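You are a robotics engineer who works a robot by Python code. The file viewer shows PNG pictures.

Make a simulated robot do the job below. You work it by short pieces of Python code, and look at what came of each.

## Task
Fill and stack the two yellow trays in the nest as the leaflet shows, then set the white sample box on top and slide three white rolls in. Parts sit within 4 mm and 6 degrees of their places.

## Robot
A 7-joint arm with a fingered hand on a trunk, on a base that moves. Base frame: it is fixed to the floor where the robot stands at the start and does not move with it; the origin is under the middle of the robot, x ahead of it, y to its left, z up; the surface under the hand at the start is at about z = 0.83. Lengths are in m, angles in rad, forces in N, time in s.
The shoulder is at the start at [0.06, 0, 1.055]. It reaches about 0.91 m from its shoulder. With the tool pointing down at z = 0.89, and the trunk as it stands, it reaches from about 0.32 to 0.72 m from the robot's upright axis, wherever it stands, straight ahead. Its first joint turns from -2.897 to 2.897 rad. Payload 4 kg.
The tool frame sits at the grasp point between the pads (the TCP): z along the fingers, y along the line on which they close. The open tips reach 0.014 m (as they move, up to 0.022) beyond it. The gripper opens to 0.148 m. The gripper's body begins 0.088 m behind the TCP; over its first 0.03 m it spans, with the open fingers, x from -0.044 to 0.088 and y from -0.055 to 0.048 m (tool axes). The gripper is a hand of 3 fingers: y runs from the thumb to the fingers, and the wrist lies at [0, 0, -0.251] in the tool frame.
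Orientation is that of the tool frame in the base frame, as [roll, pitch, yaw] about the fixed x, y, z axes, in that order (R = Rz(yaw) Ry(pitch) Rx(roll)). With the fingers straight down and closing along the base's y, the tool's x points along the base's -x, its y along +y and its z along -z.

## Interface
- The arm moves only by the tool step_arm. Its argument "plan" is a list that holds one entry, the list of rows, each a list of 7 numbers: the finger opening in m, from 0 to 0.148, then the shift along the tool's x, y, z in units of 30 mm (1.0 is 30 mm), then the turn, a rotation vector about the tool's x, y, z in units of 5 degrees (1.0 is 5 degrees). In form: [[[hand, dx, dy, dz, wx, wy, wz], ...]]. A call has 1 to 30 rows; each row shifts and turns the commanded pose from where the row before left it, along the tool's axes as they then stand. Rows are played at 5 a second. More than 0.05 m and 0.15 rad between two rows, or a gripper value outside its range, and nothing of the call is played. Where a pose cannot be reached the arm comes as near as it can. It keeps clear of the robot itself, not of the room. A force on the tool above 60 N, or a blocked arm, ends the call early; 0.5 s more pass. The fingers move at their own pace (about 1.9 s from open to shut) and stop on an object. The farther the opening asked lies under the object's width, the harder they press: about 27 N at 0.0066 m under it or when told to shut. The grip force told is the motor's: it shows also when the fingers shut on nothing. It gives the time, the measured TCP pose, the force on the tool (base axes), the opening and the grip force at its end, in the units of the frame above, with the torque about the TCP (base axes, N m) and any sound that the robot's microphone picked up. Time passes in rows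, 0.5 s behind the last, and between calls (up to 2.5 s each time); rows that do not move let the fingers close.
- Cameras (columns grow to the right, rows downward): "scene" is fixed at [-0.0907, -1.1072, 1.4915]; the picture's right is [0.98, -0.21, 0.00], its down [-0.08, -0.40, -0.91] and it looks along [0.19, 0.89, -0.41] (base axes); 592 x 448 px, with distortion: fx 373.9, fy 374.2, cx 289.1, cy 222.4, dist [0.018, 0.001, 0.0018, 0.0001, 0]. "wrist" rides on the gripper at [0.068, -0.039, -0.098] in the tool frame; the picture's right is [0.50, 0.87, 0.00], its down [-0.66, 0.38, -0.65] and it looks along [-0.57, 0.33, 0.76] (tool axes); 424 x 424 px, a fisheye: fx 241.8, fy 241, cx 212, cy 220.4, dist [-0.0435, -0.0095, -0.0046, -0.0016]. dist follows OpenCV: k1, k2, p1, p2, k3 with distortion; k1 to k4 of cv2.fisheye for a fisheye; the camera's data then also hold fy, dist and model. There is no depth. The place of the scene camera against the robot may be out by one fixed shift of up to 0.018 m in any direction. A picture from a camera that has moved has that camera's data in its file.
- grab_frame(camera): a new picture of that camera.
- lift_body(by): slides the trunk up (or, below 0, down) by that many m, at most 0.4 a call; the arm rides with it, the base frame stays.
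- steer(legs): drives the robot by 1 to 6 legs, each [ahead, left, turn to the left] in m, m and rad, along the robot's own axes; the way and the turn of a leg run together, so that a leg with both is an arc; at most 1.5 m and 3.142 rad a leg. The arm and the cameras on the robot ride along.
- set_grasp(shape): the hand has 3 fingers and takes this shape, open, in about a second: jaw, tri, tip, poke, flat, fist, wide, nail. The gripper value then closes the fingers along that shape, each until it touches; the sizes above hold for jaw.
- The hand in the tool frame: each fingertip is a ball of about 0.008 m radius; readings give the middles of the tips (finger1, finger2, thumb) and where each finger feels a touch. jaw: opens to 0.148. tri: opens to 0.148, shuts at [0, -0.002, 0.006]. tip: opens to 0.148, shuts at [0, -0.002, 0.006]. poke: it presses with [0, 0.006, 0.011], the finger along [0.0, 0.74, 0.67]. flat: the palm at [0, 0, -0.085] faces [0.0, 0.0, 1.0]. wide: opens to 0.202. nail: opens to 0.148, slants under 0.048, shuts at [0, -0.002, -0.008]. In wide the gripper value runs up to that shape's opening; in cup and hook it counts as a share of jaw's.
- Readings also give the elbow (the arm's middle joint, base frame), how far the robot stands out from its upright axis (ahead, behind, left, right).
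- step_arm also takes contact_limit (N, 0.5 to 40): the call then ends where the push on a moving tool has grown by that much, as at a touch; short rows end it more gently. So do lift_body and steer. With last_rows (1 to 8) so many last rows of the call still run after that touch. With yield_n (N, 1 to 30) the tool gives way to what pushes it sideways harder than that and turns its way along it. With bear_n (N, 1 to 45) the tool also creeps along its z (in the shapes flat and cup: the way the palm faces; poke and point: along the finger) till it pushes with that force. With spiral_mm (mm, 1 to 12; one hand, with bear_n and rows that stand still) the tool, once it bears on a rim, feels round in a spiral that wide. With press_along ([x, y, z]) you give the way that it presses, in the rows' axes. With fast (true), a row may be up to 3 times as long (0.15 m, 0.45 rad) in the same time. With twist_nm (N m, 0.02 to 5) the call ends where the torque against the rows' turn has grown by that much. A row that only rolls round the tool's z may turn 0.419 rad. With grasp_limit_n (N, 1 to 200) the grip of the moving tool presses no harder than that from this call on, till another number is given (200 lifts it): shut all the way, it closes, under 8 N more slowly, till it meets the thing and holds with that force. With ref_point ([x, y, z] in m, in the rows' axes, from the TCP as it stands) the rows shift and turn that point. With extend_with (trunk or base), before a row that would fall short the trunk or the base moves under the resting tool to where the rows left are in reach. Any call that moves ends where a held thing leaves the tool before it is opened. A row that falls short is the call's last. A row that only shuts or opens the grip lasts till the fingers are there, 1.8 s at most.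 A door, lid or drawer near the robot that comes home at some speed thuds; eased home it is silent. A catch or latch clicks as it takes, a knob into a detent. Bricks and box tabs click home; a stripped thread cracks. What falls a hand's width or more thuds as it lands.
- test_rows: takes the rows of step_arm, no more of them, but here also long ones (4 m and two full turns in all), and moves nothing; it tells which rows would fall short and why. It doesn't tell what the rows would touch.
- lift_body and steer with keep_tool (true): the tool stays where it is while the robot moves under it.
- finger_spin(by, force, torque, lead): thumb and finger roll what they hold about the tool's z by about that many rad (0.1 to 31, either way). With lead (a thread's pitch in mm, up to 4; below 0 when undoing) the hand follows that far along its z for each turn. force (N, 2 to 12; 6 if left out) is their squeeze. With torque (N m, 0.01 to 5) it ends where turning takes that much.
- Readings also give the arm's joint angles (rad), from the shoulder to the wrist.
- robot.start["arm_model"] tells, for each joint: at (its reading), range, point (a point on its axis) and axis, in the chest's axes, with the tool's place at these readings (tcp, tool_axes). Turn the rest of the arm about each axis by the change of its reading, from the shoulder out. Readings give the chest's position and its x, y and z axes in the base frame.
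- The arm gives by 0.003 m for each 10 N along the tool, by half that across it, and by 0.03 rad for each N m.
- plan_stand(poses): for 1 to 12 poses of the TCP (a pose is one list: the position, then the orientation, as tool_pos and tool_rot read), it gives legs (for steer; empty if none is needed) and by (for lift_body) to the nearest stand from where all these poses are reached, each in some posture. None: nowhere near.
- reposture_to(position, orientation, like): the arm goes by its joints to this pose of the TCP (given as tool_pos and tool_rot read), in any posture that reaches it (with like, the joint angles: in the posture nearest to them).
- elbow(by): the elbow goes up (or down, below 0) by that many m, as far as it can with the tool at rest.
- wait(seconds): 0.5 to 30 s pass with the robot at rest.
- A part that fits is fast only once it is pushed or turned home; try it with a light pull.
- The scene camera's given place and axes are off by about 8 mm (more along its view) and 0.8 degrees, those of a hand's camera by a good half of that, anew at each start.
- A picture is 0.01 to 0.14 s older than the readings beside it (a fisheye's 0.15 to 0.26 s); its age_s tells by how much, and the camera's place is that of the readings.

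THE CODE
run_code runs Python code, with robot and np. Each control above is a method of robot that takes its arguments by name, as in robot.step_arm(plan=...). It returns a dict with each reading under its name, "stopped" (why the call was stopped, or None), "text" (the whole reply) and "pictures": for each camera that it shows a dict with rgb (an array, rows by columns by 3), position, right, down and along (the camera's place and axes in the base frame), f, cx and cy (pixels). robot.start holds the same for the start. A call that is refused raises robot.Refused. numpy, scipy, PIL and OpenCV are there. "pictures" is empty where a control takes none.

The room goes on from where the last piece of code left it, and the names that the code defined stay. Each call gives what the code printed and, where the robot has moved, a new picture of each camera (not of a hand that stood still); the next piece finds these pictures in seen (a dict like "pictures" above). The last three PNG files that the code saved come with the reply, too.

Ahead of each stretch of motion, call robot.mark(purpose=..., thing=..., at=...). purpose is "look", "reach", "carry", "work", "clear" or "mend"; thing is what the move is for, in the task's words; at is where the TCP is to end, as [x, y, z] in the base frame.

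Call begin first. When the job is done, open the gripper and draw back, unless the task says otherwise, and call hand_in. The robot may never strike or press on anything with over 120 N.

Request:
begin()

```text
The code runs in /workdir/runs/start0.
time_s: 0.0
tool_pos: [0.3508, -0.0559, 1.164]
tool_rot: [3.141, 0.0, -3.141]
contact_force: [-0.1, -0.3, 0.1]
ft_torque: [-0.01, -0.01, 0.03]
gripper_width: 0.148
grasp_force: 0.0
shape: jaw
fingertips: [[0.0709, 0.0409, 0.0062], [-0.0706, 0.0405, 0.0058], [-0.0005, -0.082, 0.0061]]
joint angles: [0.058, -0.192, -0.11, 1.801, -0.021, 1.531, -1.735]
elbow: [0.0302, -0.003, 1.3947]
trunk travel left (down, up): [-0.49, 0.1]
robot x, y, heading: [0.0008, -0.0005, -0.002]
stands out: [0.434, 0.285, 0.327, 0.261]
chest position: [-0.0009, -0.0001, 1.0538]
chest axes: [[1.0, 0.0, 0.0], [0.0, 1.0, -0.0001], [0.0, 0.0001, 1.0]]
at 0 s; pictures: scene, wrist
```

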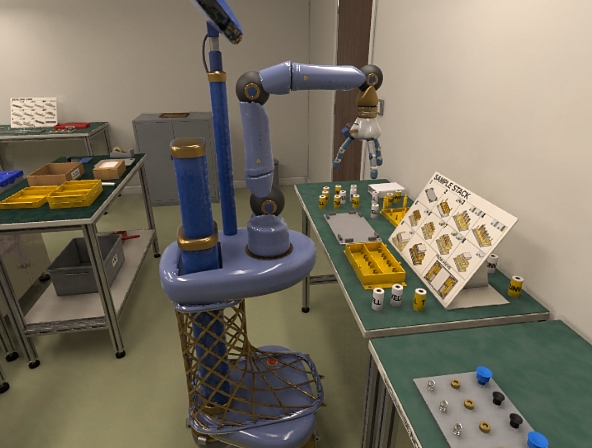

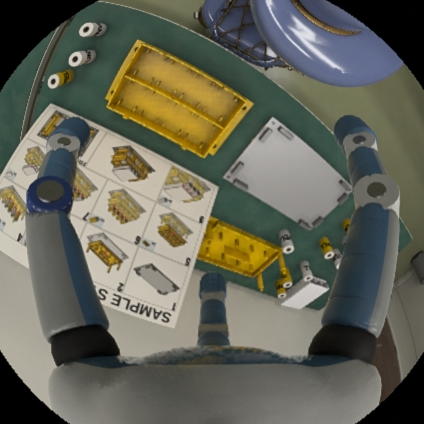

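```python
from PIL import Image
import cv2, os
print(robot.start.keys())
for k,v in robot.start['pictures'].items():
    print(k,{a:(b if a!='rgb' else b.shape) for a,b in v.items()})
print(robot.start['arm_model'])
def up(img,box,s,name):
    x0,y0,x1,y1=box
    c=img[y0:y1,x0:x1]
    c=cv2.resize(c,None,fx=s,fy=s,interpolation=cv2.INTER_CUBIC)
    Image.fromarray(c).save(name)
P=robot.start['pictures']
up(P['scene']['rgb'],(300,160,560,330),5,'a.png')
up(P['wrist']['rgb'],(0,0,424,424),3,'b.png')
```

```text
dict_keys(['stopped', 'text', 'time_s', 'tool_pos', 'tool_rot', 'contact_force', 'ft_torque', 'gripper_width', 'grasp_force', 'shape', 'fingertips', 'joint angles', 'elbow', 'trunk travel left (down, up)', 'robot x, y, heading', 'stands out', 'chest position', 'chest axes', 'pictures', 'arm_model'])
scene {'position': array([-0.0907, -1.1072,  1.4915]), 'right': array([ 0.9784, -0.2065,  0.    ]), 'down': array([-0.0846, -0.4006, -0.9124]), 'along': array([ 0.1884,  0.8927, -0.4094]), 'f': 373.9, 'cx': 289.1, 'cy': 222.4, 'fy': 374.2, 'dist': array([0.018 , 0.001 , 0.0018, 0.0001, 0.    ]), 'model': 'radial', 'age_s': 0.104, 'rgb': (448, 592, 3)}
wrist {'position': array([ 0.2843, -0.0927,  1.2642]), 'right': array([-4.997e-01,  8.662e-01,  4.000e-04]), 'down': array([0.6561, 0.3782, 0.653 ]), 'along': array([ 0.5654,  0.3265, -0.7573]), 'f': 241.8, 'cx': 212.0, 'cy': 220.4, 'fy': 241.0, 'dist': array([-0.0435, -0.0095, -0.0046, -0.0016]), 'model': 'fisheye', 'age_s': 0.228, 'rgb': (424, 424, 3)}
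{'at': [0.05794, -0.19129, -0.10961, 1.8017, -0.02077, 1.52996, -1.73556], 'range': [[-2.86234, 2.86234], [-1.46608, 2.05949], [-2.56563, 2.56563], [0.03491, 2.56563], [-2.86234, 2.86234], [-2.00713, 2.00713], [-3.00197, 3.00197]], 'point': [[0.06, -0.0001, -0.1617], [0.06, -0.0001, 0.0002], [0.0408, 0.001, 0.0993], [0.0314, -0.0024, 0.3376], [0.1348, -0.0204, 0.3698], [0.3515, -0.0564, 0.3608], [0.3515, -0.0564, 0.2908]], 'axis': [[0.0, 0.0001, -1.0], [0.0579, 0.9983, 0.0001], [-0.1899, 0.011, 0.9818], [0.1647, 0.9861, 0.0208], [0.9857, -0.1638, -0.0407], [0.1639, 0.9865, 0.0001], [0.0, 0.0001, -1.0]], 'slides': [False, False, False, False, False, False, False], 'tcp': [0.3516, -0.0564, 0.1102], 'tool_axes': [[-1.0, -0.0001, 0.0], [-0.0001, 1.0, 0.0001], [0.0, 0.0001, -1.0]]}
at 0 s; pictures: a.png, b.png
```

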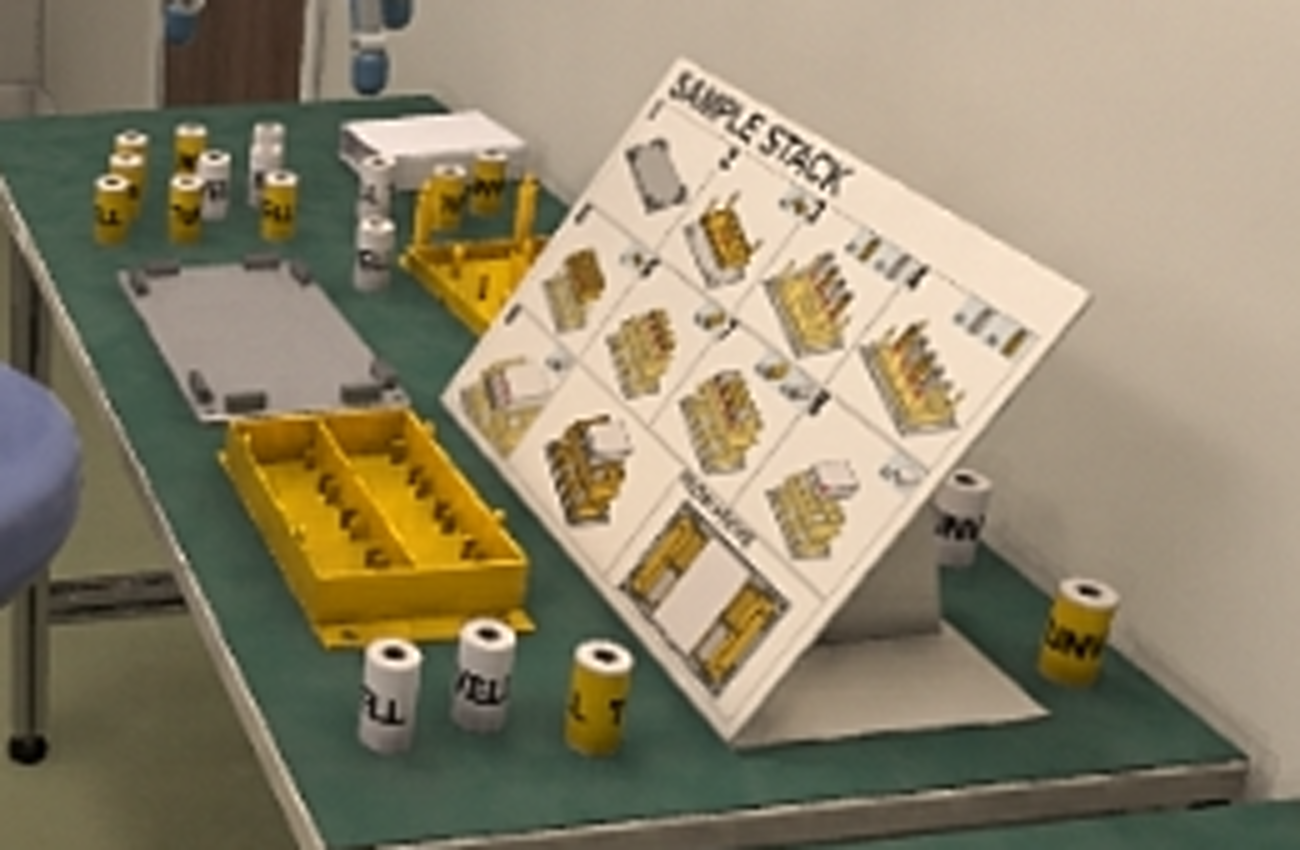

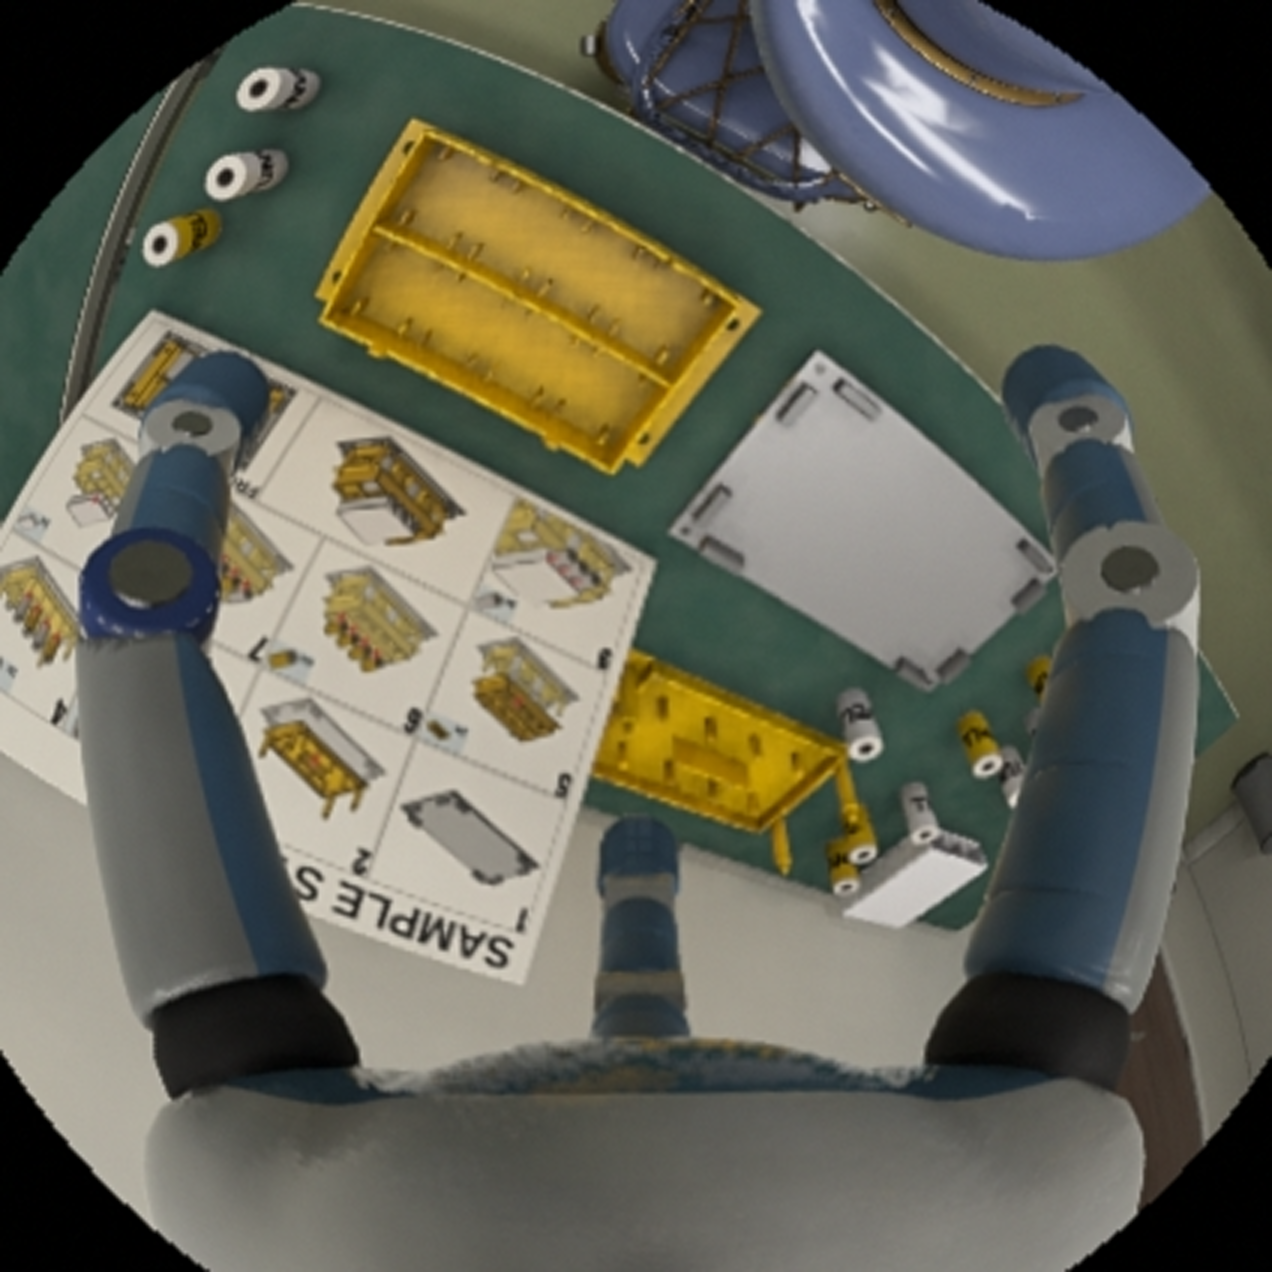

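```python
from scipy.spatial.transform import Rotation as Rot
def camR(c): return np.array([c['right'],c['down'],c['along']],float)
def proj(c,X):
    X=np.asarray(X,float); sh=X.shape[:-1]
    p=(X.reshape(-1,3)-np.asarray(c['position']))@camR(c).T
    d=c['dist']
    if c['model']=='fisheye':
        r=np.hypot(p[:,0],p[:,1]); th=np.arctan2(r,p[:,2])
        td=th*(1+d[0]*th**2+d[1]*th**4+d[2]*th**6+d[3]*th**8)
        td=np.where(th>1.35,10,td)
        u=p[:,0]/np.maximum(r,1e-9)*td; v=p[:,1]/np.maximum(r,1e-9)*td
    else:
        x=p[:,0]/p[:,2]; y=p[:,1]/p[:,2]; r2=x*x+y*y
        k=1+d[0]*r2+d[1]*r2**2+d[4]*r2**3
        u=x*k+2*d[2]*x*y+d[3]*(r2+2*x*x); v=y*k+d[2]*(r2+2*y*y)+2*d[3]*x*y
    return np.stack([u*c['f']+c['cx'],v*c['fy']+c['cy']],-1).reshape(sh+(2,))
def ray(c,uv):
    uv=np.asarray(uv,float).reshape(-1,2)
    x=(uv[:,0]-c['cx'])/c['f']; y=(uv[:,1]-c['cy'])/c['fy']; d=c['dist']
    if c['model']=='fisheye':
        td=np.hypot(x,y); th=td.copy()
        for i in range(30):
            f=th*(1+d[0]*th**2+d[1]*th**4+d[2]*th**6+d[3]*th**8)-td
            th-=f/(1+3*d[0]*th**2+5*d[1]*th**4+7*d[2]*th**6+9*d[3]*th**8)
        s=np.sin(th)/np.maximum(td,1e-9)
        p=np.stack([x*s,y*s,np.cos(th)],-1)
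    else:
        K=np.array([[c['f'],0,c['cx']],[0,c['fy'],c['cy']],[0,0,1]])
        q=cv2.undistortPoints(uv.reshape(-1,1,2),K,np.array(d)).reshape(-1,2)
        p=np.c_[q,np.ones(len(q))]; p/=np.linalg.norm(p,axis=1)[:,None]
    return p@camR(c)
def onz(c,uv,z):
    r=ray(c,uv); o=np.asarray(c['position'])
    return o+r*((z-o[2])/r[:,2])[:,None]
def tri(obs):
    A=np.zeros((3,3));b=np.zeros(3)
    for c,uv in obs:
        r=ray(c,uv)[0]; M=np.eye(3)-np.outer(r,r); A+=M; b+=M@c['position']
    X=np.linalg.solve(A,b)
    return X,[np.round(proj(c,X)-uv,1) for c,uv in obs]
def plane_view(c,o,ex,ey,w,h,res):
    # o top-left; ex right; ey down
    us,vs=np.meshgrid(np.arange(int(w/res))*res,np.arange(int(h/res))*res)
    X=np.asarray(o)+us[...,None]*np.asarray(ex)+vs[...,None]*np.asarray(ey)
    m=proj(c,X).astype(np.float32)
    return cv2.remap(c['rgb'],m[...,0],m[...,1],cv2.INTER_CUBIC)
def top(c,x0,x1,y0,y1,z,res=0.001,grid=0.05):
    im=plane_view(c,[x1,y1,z],[0,-1,0],[-1,0,0],y1-y0,x1-x0,res).copy()
    if grid:
        for x in np.arange(np.ceil(x0/grid)*grid,x1,grid):
            r=int(round((x1-x)/res)); cv2.line(im,(0,r),(12,r),(255,0,0),1); cv2.putText(im,'%.2f'%x,(14,r+4),0,0.4,(255,0,0),1)
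            for y in np.arange(np.ceil(y0/grid)*grid,y1,grid):
                cv2.drawMarker(im,(int(round((y1-y)/res)),r),(255,0,0),0,5,1)
        for y in np.arange(np.ceil(y0/grid)*grid,y1,grid):
            cc=int(round((y1-y)/res)); cv2.line(im,(cc,0),(cc,12),(255,0,0),1); cv2.putText(im,'%.2f'%y,(cc-15,24),0,0.4,(255,0,0),1)
    return im
def save(im,n): Image.fromarray(im).save(n)
def grab(cam,n=1):
    cs=[robot.grab_frame(camera=cam)['pictures'][cam] for i in range(n)]
    c=dict(cs[-1]); c['rgb']=np.clip(np.mean([k['rgb'].astype(float) for k in cs],0)+.5,0,255).astype(np.uint8)
    return c
np.set_printoptions(precision=4,suppress=True,linewidth=160)
S0=grab('scene',6); W0=grab('wrist',6)
save(top(W0,0.2,0.85,-0.6,0.65,0.83),'a.png')
save(top(S0,0.2,0.85,-0.6,0.65,0.83),'b.png')
def sp(u,v): return np.array([300+(u+.5)/5-.5,160+(v+.5)/5-.5])
def wp(u,v): return np.array([(u+.5)/3-.5,(v+.5)/3-.5])
for n,a,b in [('TL',(683,58),(522,983)),('BL',(441,397),(656,560)),('BR',(733,742),(153,311)),('nest',(198,419),(817,350)),('roll',(393,653),(258,88)),('roll',(487,633),(226,177)),('roll',(603,655),(159,244))]:
    print(n,tri([(S0,sp(*a)),(W0,wp(*b))]))
```

```text
TL (array([0.6865, 0.0545, 1.0971]), [array([-2. ,  3.5]), array([-1.6,  6.9])])
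BL (array([0.5186, 0.0474, 0.8559]), [array([-3.4,  1. ]), array([-4.3,  4.6])])
BR (array([ 0.5021, -0.3595,  0.8429]), [array([-4. ,  1.7]), array([-3.3,  4.5])])
nest (array([0.3338, 0.0493, 0.8611]), [array([-1.9, -0.2]), array([-3.2,  2. ])])
roll (array([ 0.3206, -0.3085,  0.8968]), [array([-3. ,  0.4]), array([-3.6,  3.6])])
roll (array([ 0.3787, -0.3025,  0.8966]), [array([-3.3,  0.8]), array([-3.7,  4.2])])
roll (array([ 0.4304, -0.3361,  0.8961]), [array([-3.4,  1.2]), array([-3.4,  4.3])])
at 0 s; pictures: a.png, b.png
```

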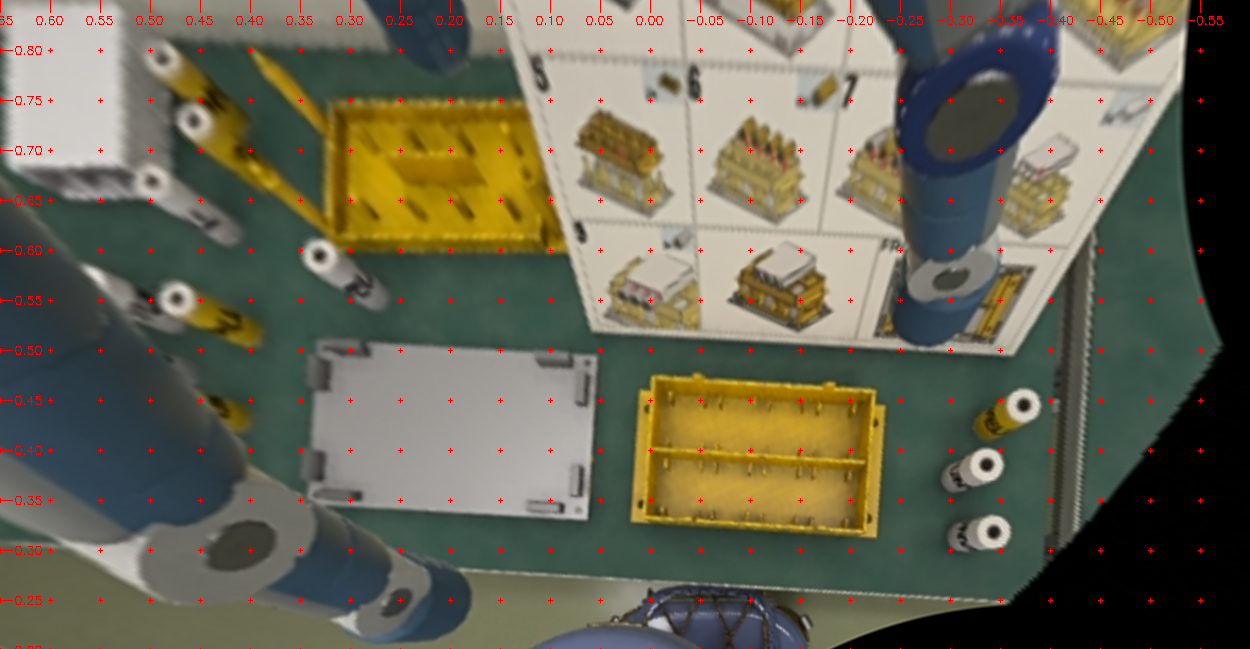

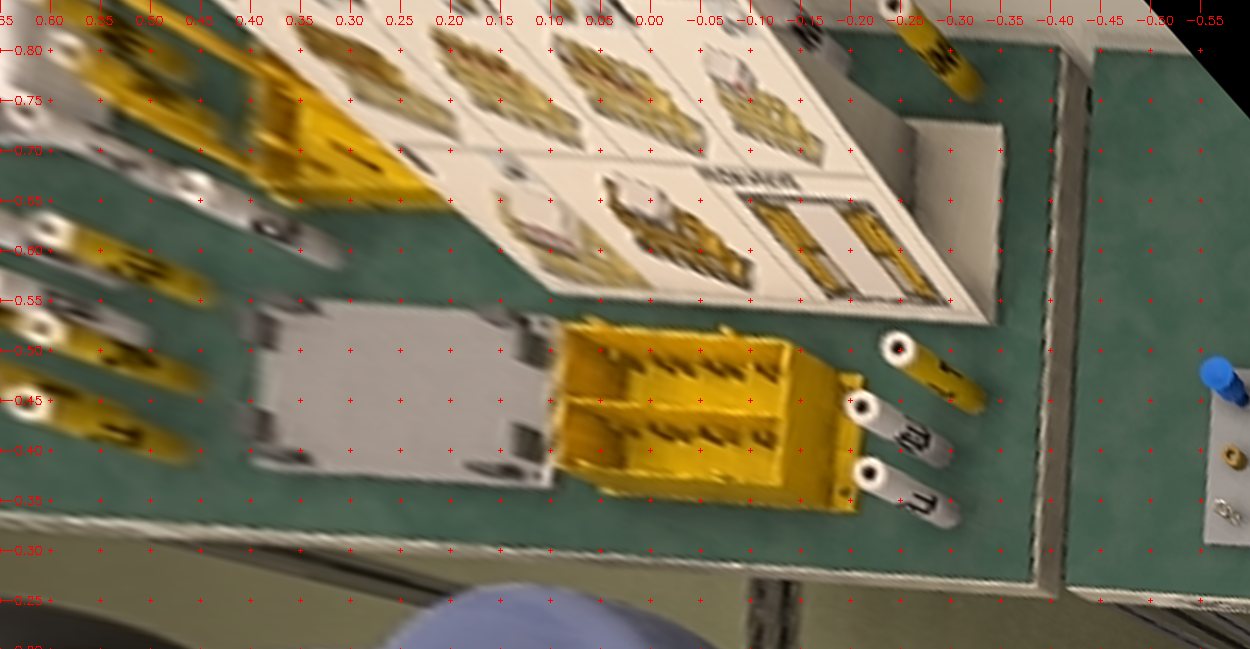

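```python
def quad_view(c,uv4,W,H):
    # uv4: TL,TR,BR,BL pixel corners -> homography on rays
    r=ray(c,uv4)@camR(c).T
    q=(r[:,:2]/r[:,2:]).astype(np.float32)
    Hm=cv2.getPerspectiveTransform(np.float32([[0,0],[W,0],[W,H],[0,H]]),q)
    us,vs=np.meshgrid(np.arange(W),np.arange(H))
    p=np.stack([us,vs,np.ones_like(us)],-1)@Hm.T
    m=proj(c,p@camR(c)+c['position']).astype(np.float32)
    return cv2.remap(c['rgb'],m[...,0],m[...,1],cv2.INTER_CUBIC)
save(quad_view(S0,[sp(683,58),sp(1092,293),sp(733,742),sp(441,397)],1300,1000),'a.png')
TL=onz(W0,wp(522,983),1.085)[0]; BL=onz(W0,wp(656,560),0.832)[0]; BR=onz(W0,wp(153,311),0.832)[0]
print(TL,BL,BR)
ex=(BR-BL)/np.linalg.norm(BR-BL); ey=(BL-TL)/np.linalg.norm(BL-TL); print(ex,ey,ex@ey,np.linalg.norm(BR-BL),np.linalg.norm(BL-TL))
save(plane_view(W0,TL,ex,ey,0.43,0.32,0.00033),'b.png')
```

```text
[0.6794 0.0538 1.085 ] [0.5175 0.0575 0.832 ] [ 0.4948 -0.3599  0.832 ]
[-0.0543 -0.9985 -0.    ] [-0.5391  0.0123 -0.8421] 0.016962001056294793 0.418020863281455 0.3004257418535156
at 0 s; pictures: a.png, b.png
```

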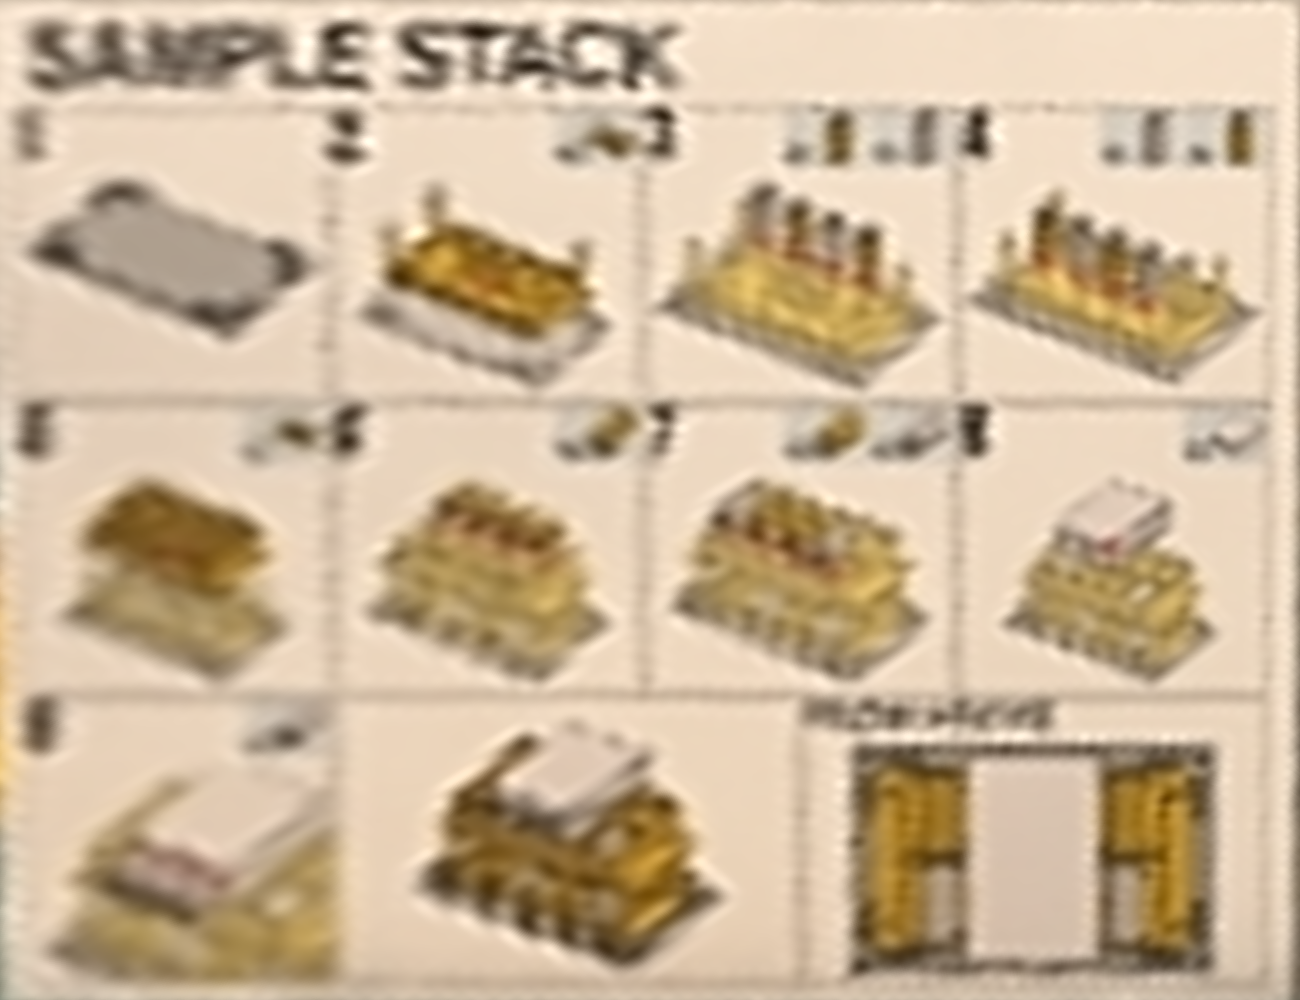

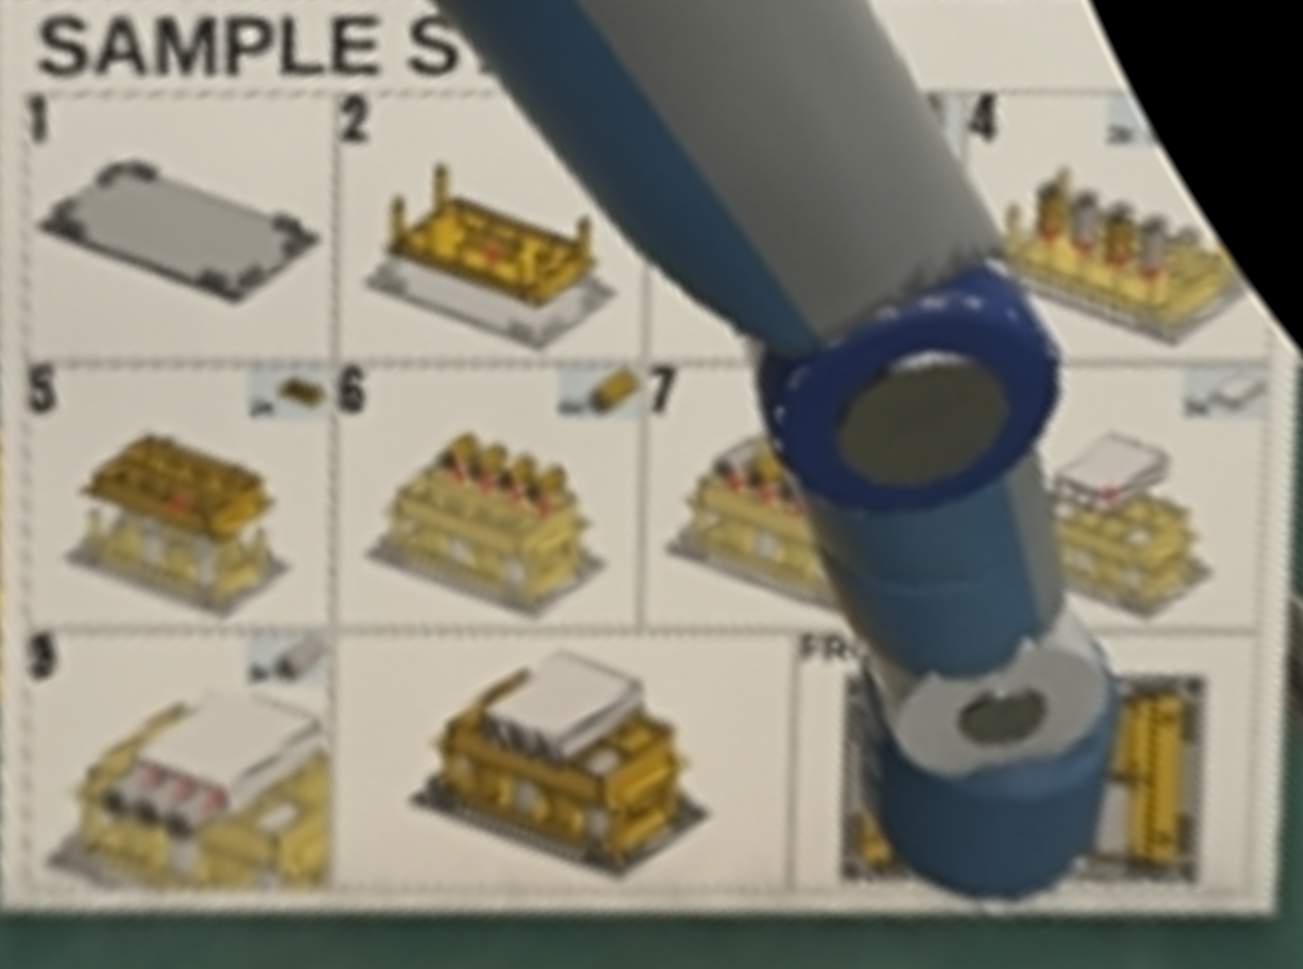

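```python
from scipy.spatial.transform import Slerp
import pickle
ST={'r':robot.start,'g':0.148}
VIEWS={}
def cur():
    r=ST['r']; return np.array(r['tool_pos'],float),Rot.from_euler('xyz',r['tool_rot']).as_matrix()
def upd(r,show=True):
    ST['r']=r
    if show:
        print('t',r['time_s'],'pos',r['tool_pos'],'rot',r['tool_rot'],'F',r['contact_force'],'w',r['gripper_width'],'gf',r['grasp_force'],'stop',r['stopped'])
        known=('time_s','tool_pos','tool_rot','contact_force','ft_torque','gripper_width','grasp_force','shape','fingertips','joint angles','elbow','trunk travel','robot x','stands out','chest')
        for l in r['text'].split('\n'):
            if not l.startswith(known): print('   |',l)
    return r
RD=np.array([[-1,0,0],[0,1,0],[0,0,-1.]])
def Rz(d): return Rot.from_euler('z',d,degrees=True).as_matrix()
def Ry(d): return Rot.from_euler('y',d,degrees=True).as_matrix()
def Rx(d): return Rot.from_euler('x',d,degrees=True).as_matrix()
def mkpath(wps,v=0.04,w=0.13,blend=0.04,start=None,ease=True):
    # wps: list of (p,R,g); returns list of poses (p,R,g), one per row
    p0,R0=cur() if start is None else start[:2]
    g0=ST['g'] if start is None else start[2]
    Ps=[np.array(p0,float)];Rs=[R0];Gs=[g0]
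    for p,R,g in wps:
        Ps.append(np.array(p,float));Rs.append(Rs[-1] if R is None else R);Gs.append(Gs[-1] if g is None else g)
    n=len(Ps)-1; Ps=np.array(Ps); RR=Rot.from_matrix(np.array(Rs)); sl=Slerp(np.arange(n+1),RR)
    L=np.linalg.norm(np.diff(Ps,axis=0),axis=1)
    t=np.linspace(0,n,200*n+1)
    X=np.stack([np.interp(t,np.arange(n+1),Ps[:,k]) for k in range(3)],1)
    for i in range(1,n):
        b=min(blend,0.45*L[i-1],0.45*L[i])
        if b<1e-4: continue
        ta,tb=i-b/L[i-1],i+b/L[i]
        A=Ps[i]+(Ps[i-1]-Ps[i])*b/L[i-1];B=Ps[i]+(Ps[i+1]-Ps[i])*b/L[i]
        m=(t>=ta)&(t<=tb); s=np.interp(t[m],[ta,i,tb],[0,.5,1])[:,None]
        X[m]=(1-s)**2*A+2*s*(1-s)*Ps[i]+s*s*B
    Q=sl(t)
    ds=np.maximum(np.linalg.norm(np.diff(X,axis=0),axis=1)/v,(Q[:-1].inv()*Q[1:]).magnitude()/w)
    S=np.r_[0,np.cumsum(ds+1e-9)]; T=S[-1]
    if ease and T>1.5:
        N=int(np.ceil(T+1.4)); wt=np.ones(N); wt[0]=.55;wt[-1]=.3
        if N>3: wt[-2]=.75
    else:
        N=max(1,int(np.ceil(T-1e-3))); wt=np.ones(N)
    s=np.cumsum(wt)/wt.sum()*T
    tt=np.clip(np.interp(s,S,t),0,n)
    return [(np.array([np.interp(a,t,X[:,k]) for k in range(3)]),sl(a).as_matrix(),float(Gs[min(n,int(np.ceil(a-1e-6)))])) for a in tt]
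def torows(poses,start=None):
    p,R=cur() if start is None else start[:2]
    rows=[]
    for q,Q,g in poses:
        d=R.T@(q-p)/0.03; wv=Rot.from_matrix(R.T@Q).as_rotvec()/np.radians(5)
        rows.append([float(g)]+[float(a) for a in d]+[float(a) for a in wv]); p,R=q,Q
    return rows
def test(wps,**k):
    rows=torows(mkpath(wps,**k))
    if len(rows)>30: print('rows',len(rows))
    r=robot.test_rows(plan=[rows[:30]]); print(len(rows),r['text'][:900]); return r
def go(wps,v=0.04,w=0.13,blend=0.04,hold=0,ease=True,show=True,**kw):
    rows=torows(mkpath(wps,v=v,w=w,blend=blend,ease=ease))
    rows+= [[rows[-1][0],0,0,0,0,0,0]]*hold
    while rows:
        r=upd(robot.step_arm(plan=[rows[:30]],**kw),show); ST['g']=rows[:30][-1][0]; rows=rows[30:]
        if r['stopped']: break
    return r
def snap(name,n=4):
    c=grab('wrist',n); c['tp'],c['tR']=cur(); c['tips']=np.array(ST['r']['fingertips']); VIEWS[name]=c; return c
W0['tp'],W0['tR']=cur(); VIEWS['W0']=W0
CAMT=np.array([0.068,-0.039,-0.098])
Lup=np.array([0.539,-0.029,0.842]); Ln=np.cross(ex,Lup); print(Ln)
Rl=Rz(-3)@Ry(-37)@Rz(-30)@RD
print(Rl[:,2])
pt=BL+0.305*ex+0.14*Lup
p1=pt+0.2*Ln-Rl@CAMT
for tp in ST['r']['fingertips']: print((p1+Rl@tp-BL)@Ln)
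test([(p1,Rl,None)])
```

```text
[-0.8408  0.0457  0.5398]
[ 0.601  -0.0315 -0.7986]
0.08944877112249157
0.04717900445159762
0.08917246487137612
9 every row is in reach
fingertips at the last pose, as now bent (base frame): [[0.505, -0.177, 0.998], [0.599, -0.253, 1.072], [0.498, -0.319, 0.998]]
at 0 s; pictures: scene, wrist
```

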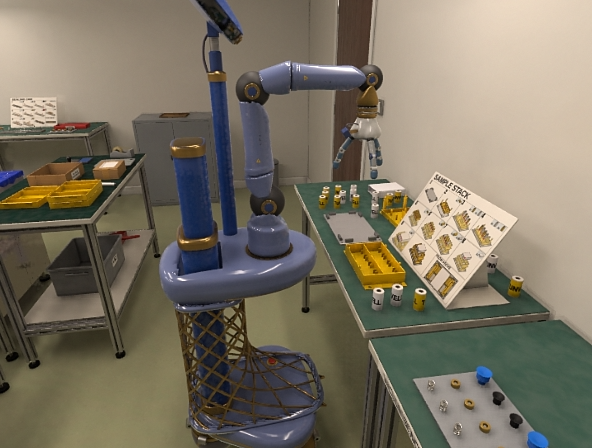

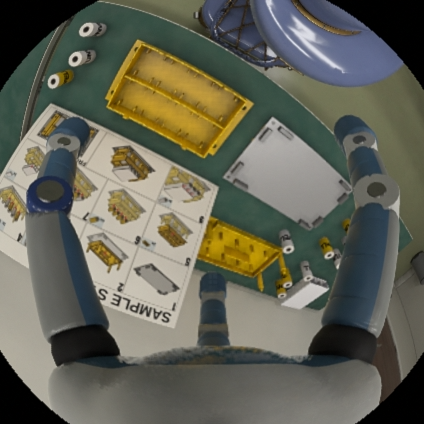

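```python
robot.mark(purpose='look',thing='leaflet',at=p1.tolist())
go([(p1,Rl,None)])
c=snap('L1',6)
save(plane_view(c,TL+0.17*ex,ex,-Lup,0.26,0.31,0.00022),'a.png')
```

```text
t 2.3 pos [0.5287, -0.2484, 1.0288] rot [2.785, 0.543, 2.466] F [-0.1, -0.1, 0.4] w 0.148 gf 0.1 stop None
   | joints allow a turn about the tool's z of: [5.585, -0.873]
at 2 s; pictures: scene, wrist, a.png
```

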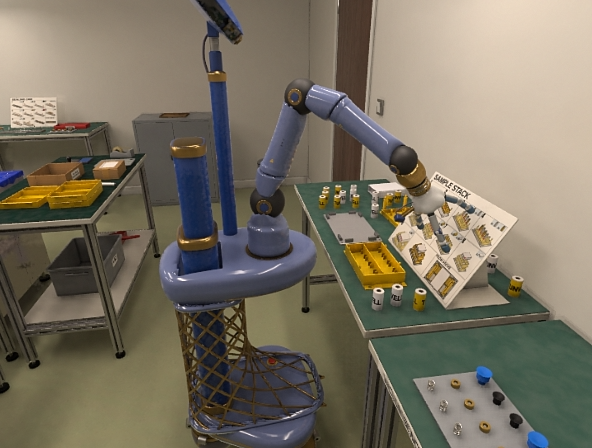

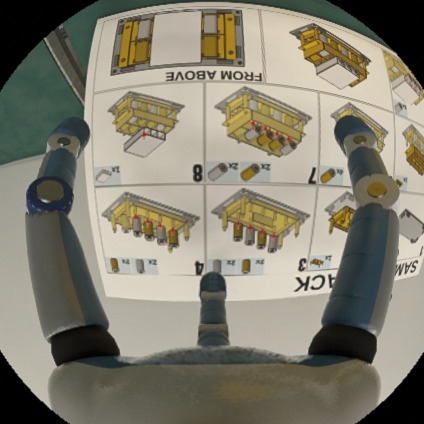

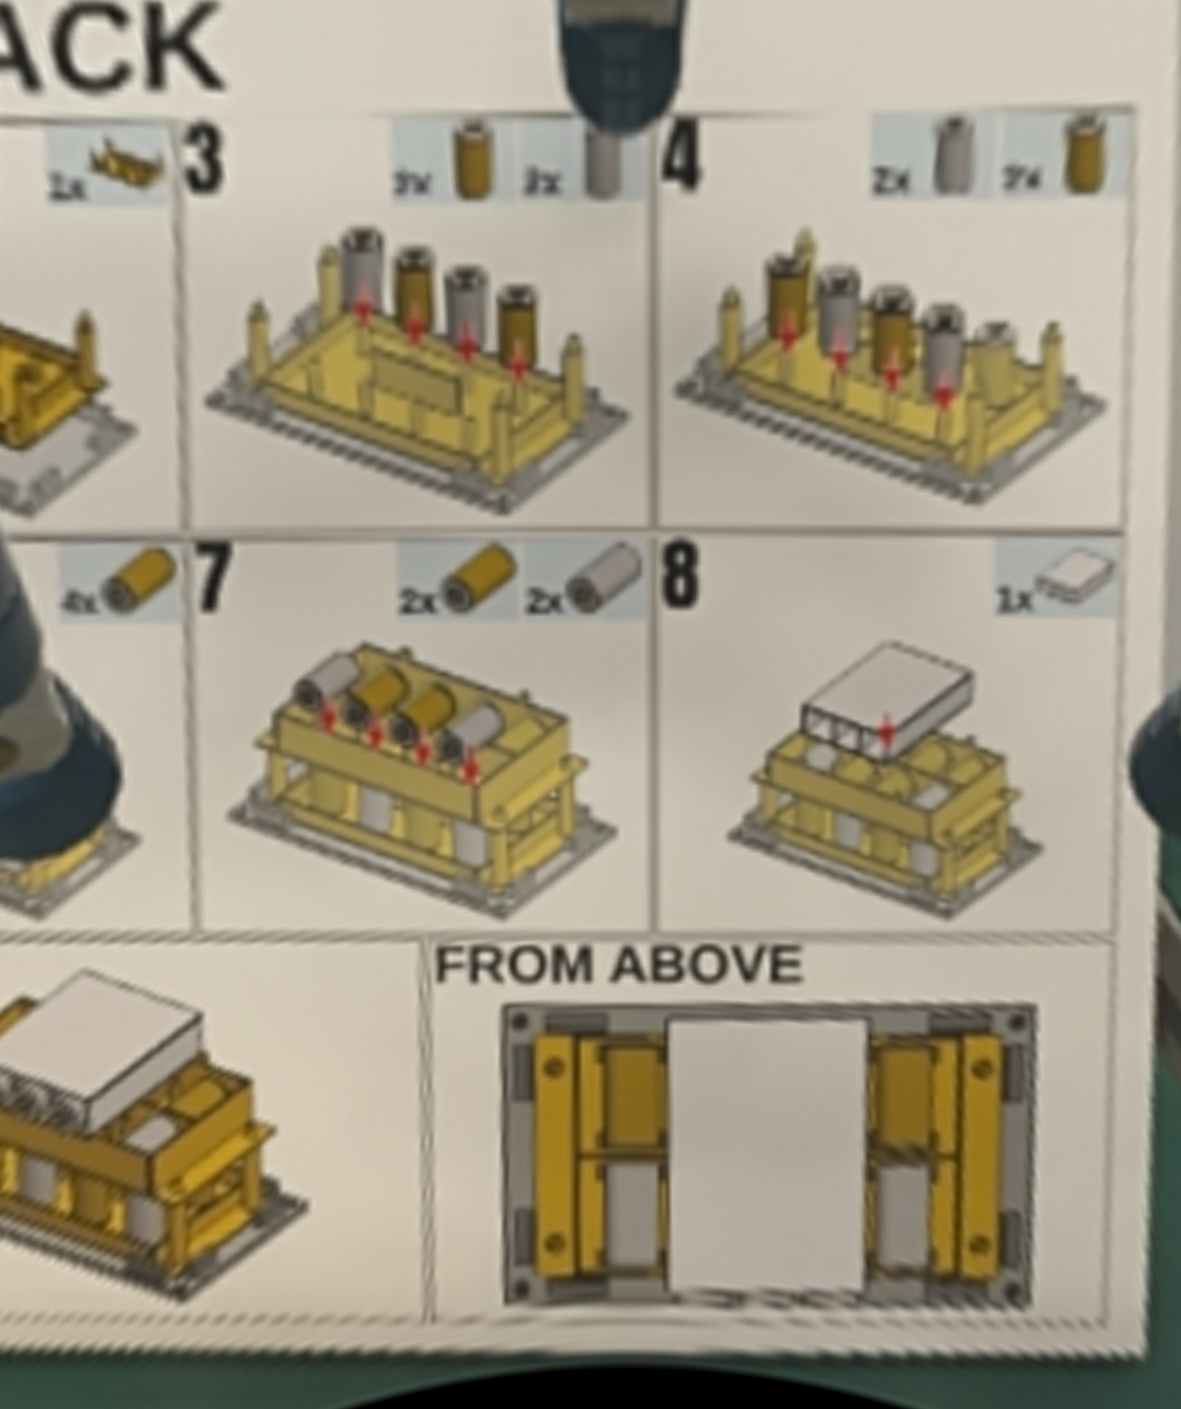

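```python
pt=BL+0.10*ex+0.135*Lup
p2=pt+0.195*Ln-Rl@CAMT
robot.mark(purpose='look',thing='leaflet',at=p2.tolist())
go([(p2,Rl,None)])
c=snap('L2',6)
save(plane_view(c,TL-0.01*ex,ex,-Lup,0.27,0.31,0.00022),'a.png')
up(c['rgb'],(0,0,424,424),3,'b.png')
```

```text
t 4.1 pos [0.5438, -0.0436, 1.0173] rot [2.778, 0.551, 2.461] F [-0.5, -0.3, 0.1] w 0.148 gf 0.0 stop None
   | joints allow a turn about the tool's z of: [5.236, -1.745]
at 4 s; pictures: scene, wrist, a.png, b.png
```

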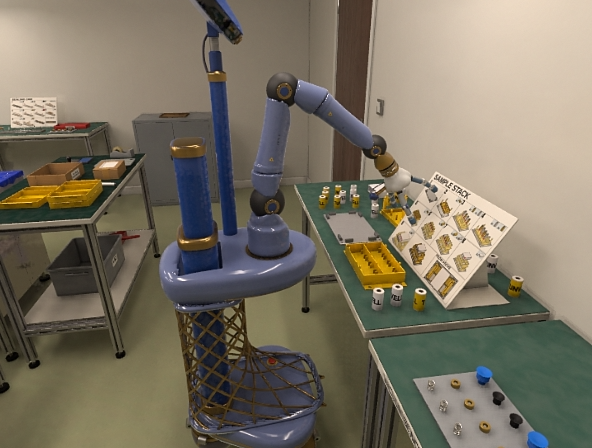

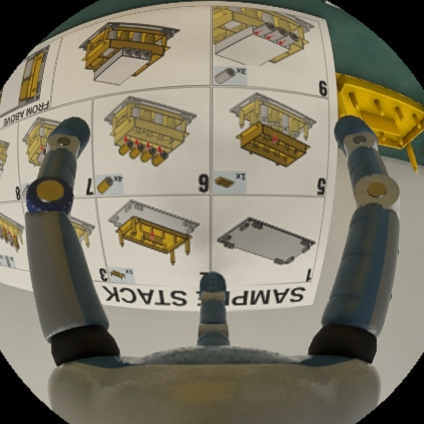

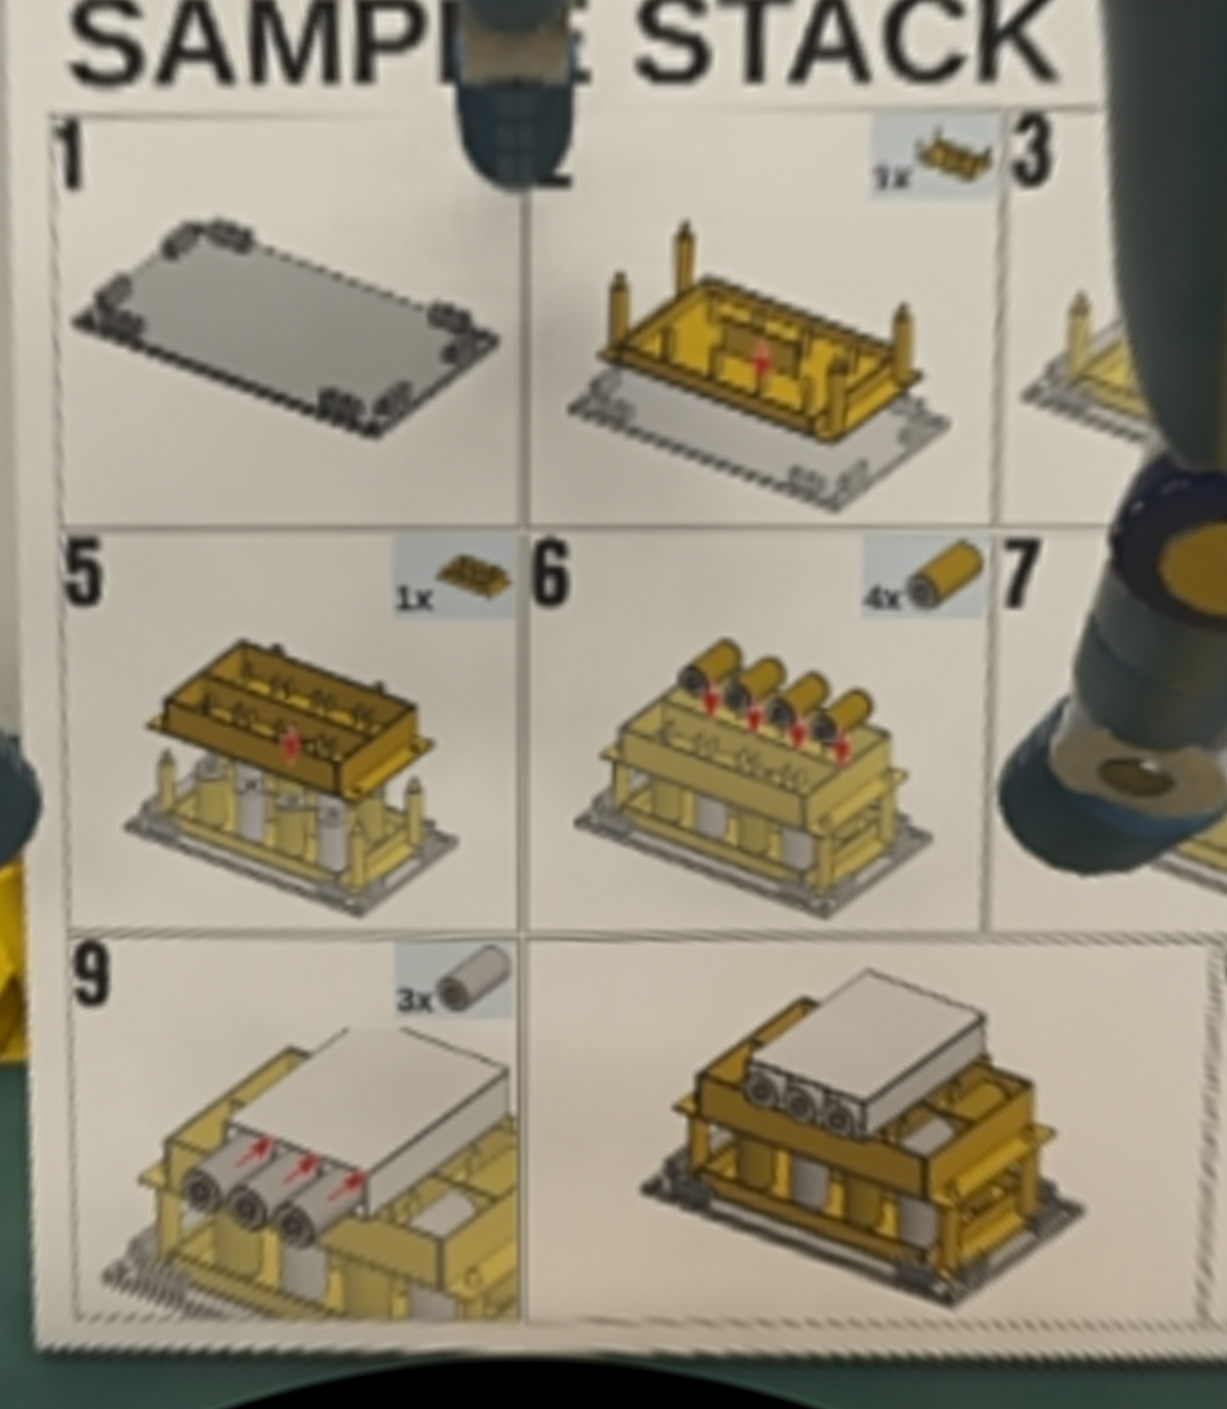

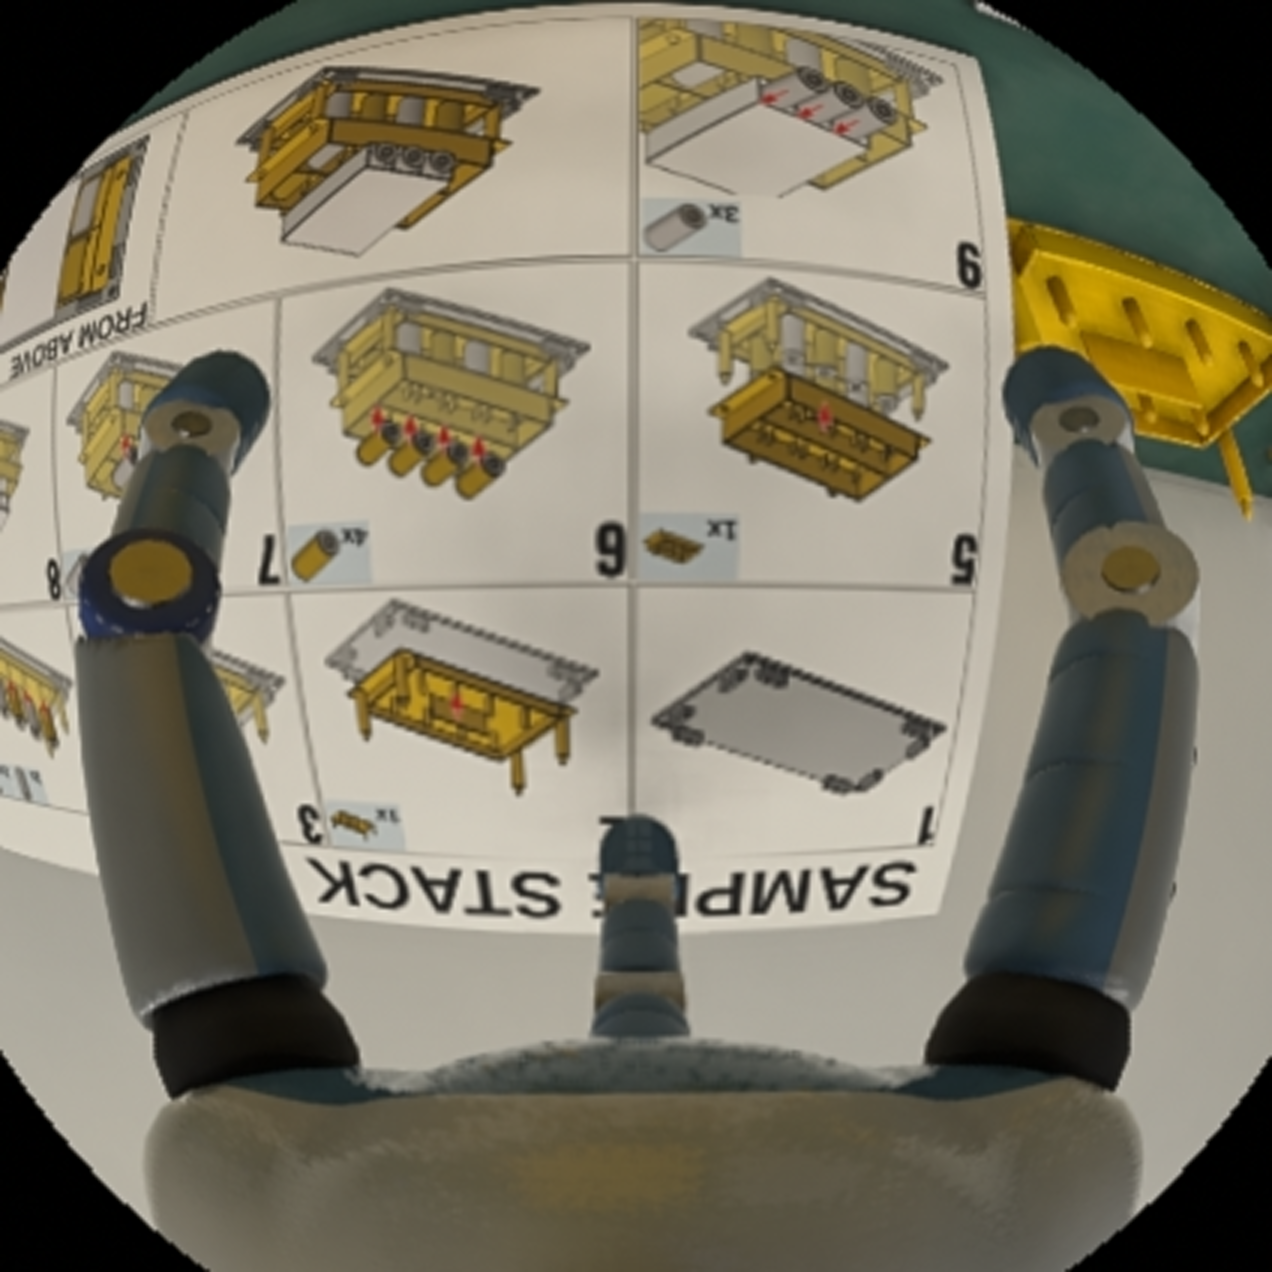

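```python
for k,c in VIEWS.items():
    print(k,c['tR'].T@(c['position']-c['tp']),'\n',camR(c)@c['tR'])
print(ST['r']['text'])
c=VIEWS['L2']
im=cv2.resize(c['rgb'],None,fx=3,fy=3,interpolation=cv2.INTER_CUBIC)
for tp in c['tips']:
    X=c['tp']+c['tR']@tp
    uv=proj(c,X); d=np.linalg.norm(X-c['position']); print(uv,d)
    cv2.circle(im,tuple(int(a) for a in (uv+.5)*3),int(3*241*0.008/d),(255,0,0),1)
save(im,'a.png')
up(W0['rgb'],(90,25,270,175),7,'b.png')
up(S0['rgb'],(315,175,425,300),10,'c.png')
```

```text
W0 [ 0.0665 -0.0367 -0.1002] 
 [[ 0.4992  0.8665  0.0001]
 [-0.6563  0.3782 -0.6528]
 [-0.5656  0.3257  0.7575]]
L1 [ 0.0684 -0.037  -0.0981] 
 [[ 0.5005  0.8657 -0.0015]
 [-0.6543  0.3772 -0.6554]
 [-0.5668  0.3289  0.7553]]
L2 [ 0.0672 -0.0382 -0.0981] 
 [[ 0.5013  0.8652  0.0004]
 [-0.6539  0.379  -0.6548]
 [-0.5668  0.328   0.7558]]
time_s: 4.1
tool_pos: [0.5438, -0.0436, 1.0173]
tool_rot: [2.778, 0.551, 2.461]
contact_force: [-0.5, -0.3, 0.1]
ft_torque: [0.04, -0.01, 0.02]
gripper_width: 0.148
grasp_force: 0.0
shape: jaw
fingertips: [[0.0709, 0.0409, 0.0062], [-0.0706, 0.0405, 0.0058], [-0.0005, -0.082, 0.0061]]
joint angles: [-0.141, 0.065, -0.26, 2.173, 0.199, 0.264, -1.283]
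elbow: [0.1164, -0.0028, 1.3891]
joints allow a turn about the tool's z of: [5.236, -1.745]
trunk travel left (down, up): [-0.49, 0.1]
robot x, y, heading: [0.0008, -0.0005, -0.002]
stands out: [0.624, 0.285, 0.327, 0.261]
chest position: [-0.0009, -0.0001, 1.0538]
chest axes: [[1.0, 0.0, 0.0], [0.0, 1.0, -0.0002], [0.0, 0.0002, 1.0]]
[349.0227 141.2346] 0.13097218486467652
[210.7919 286.9174] 0.18967898634206853
[ 72.8438 141.962 ] 0.13177861813241476
at 4 s; pictures: a.png, b.png, c.png
```

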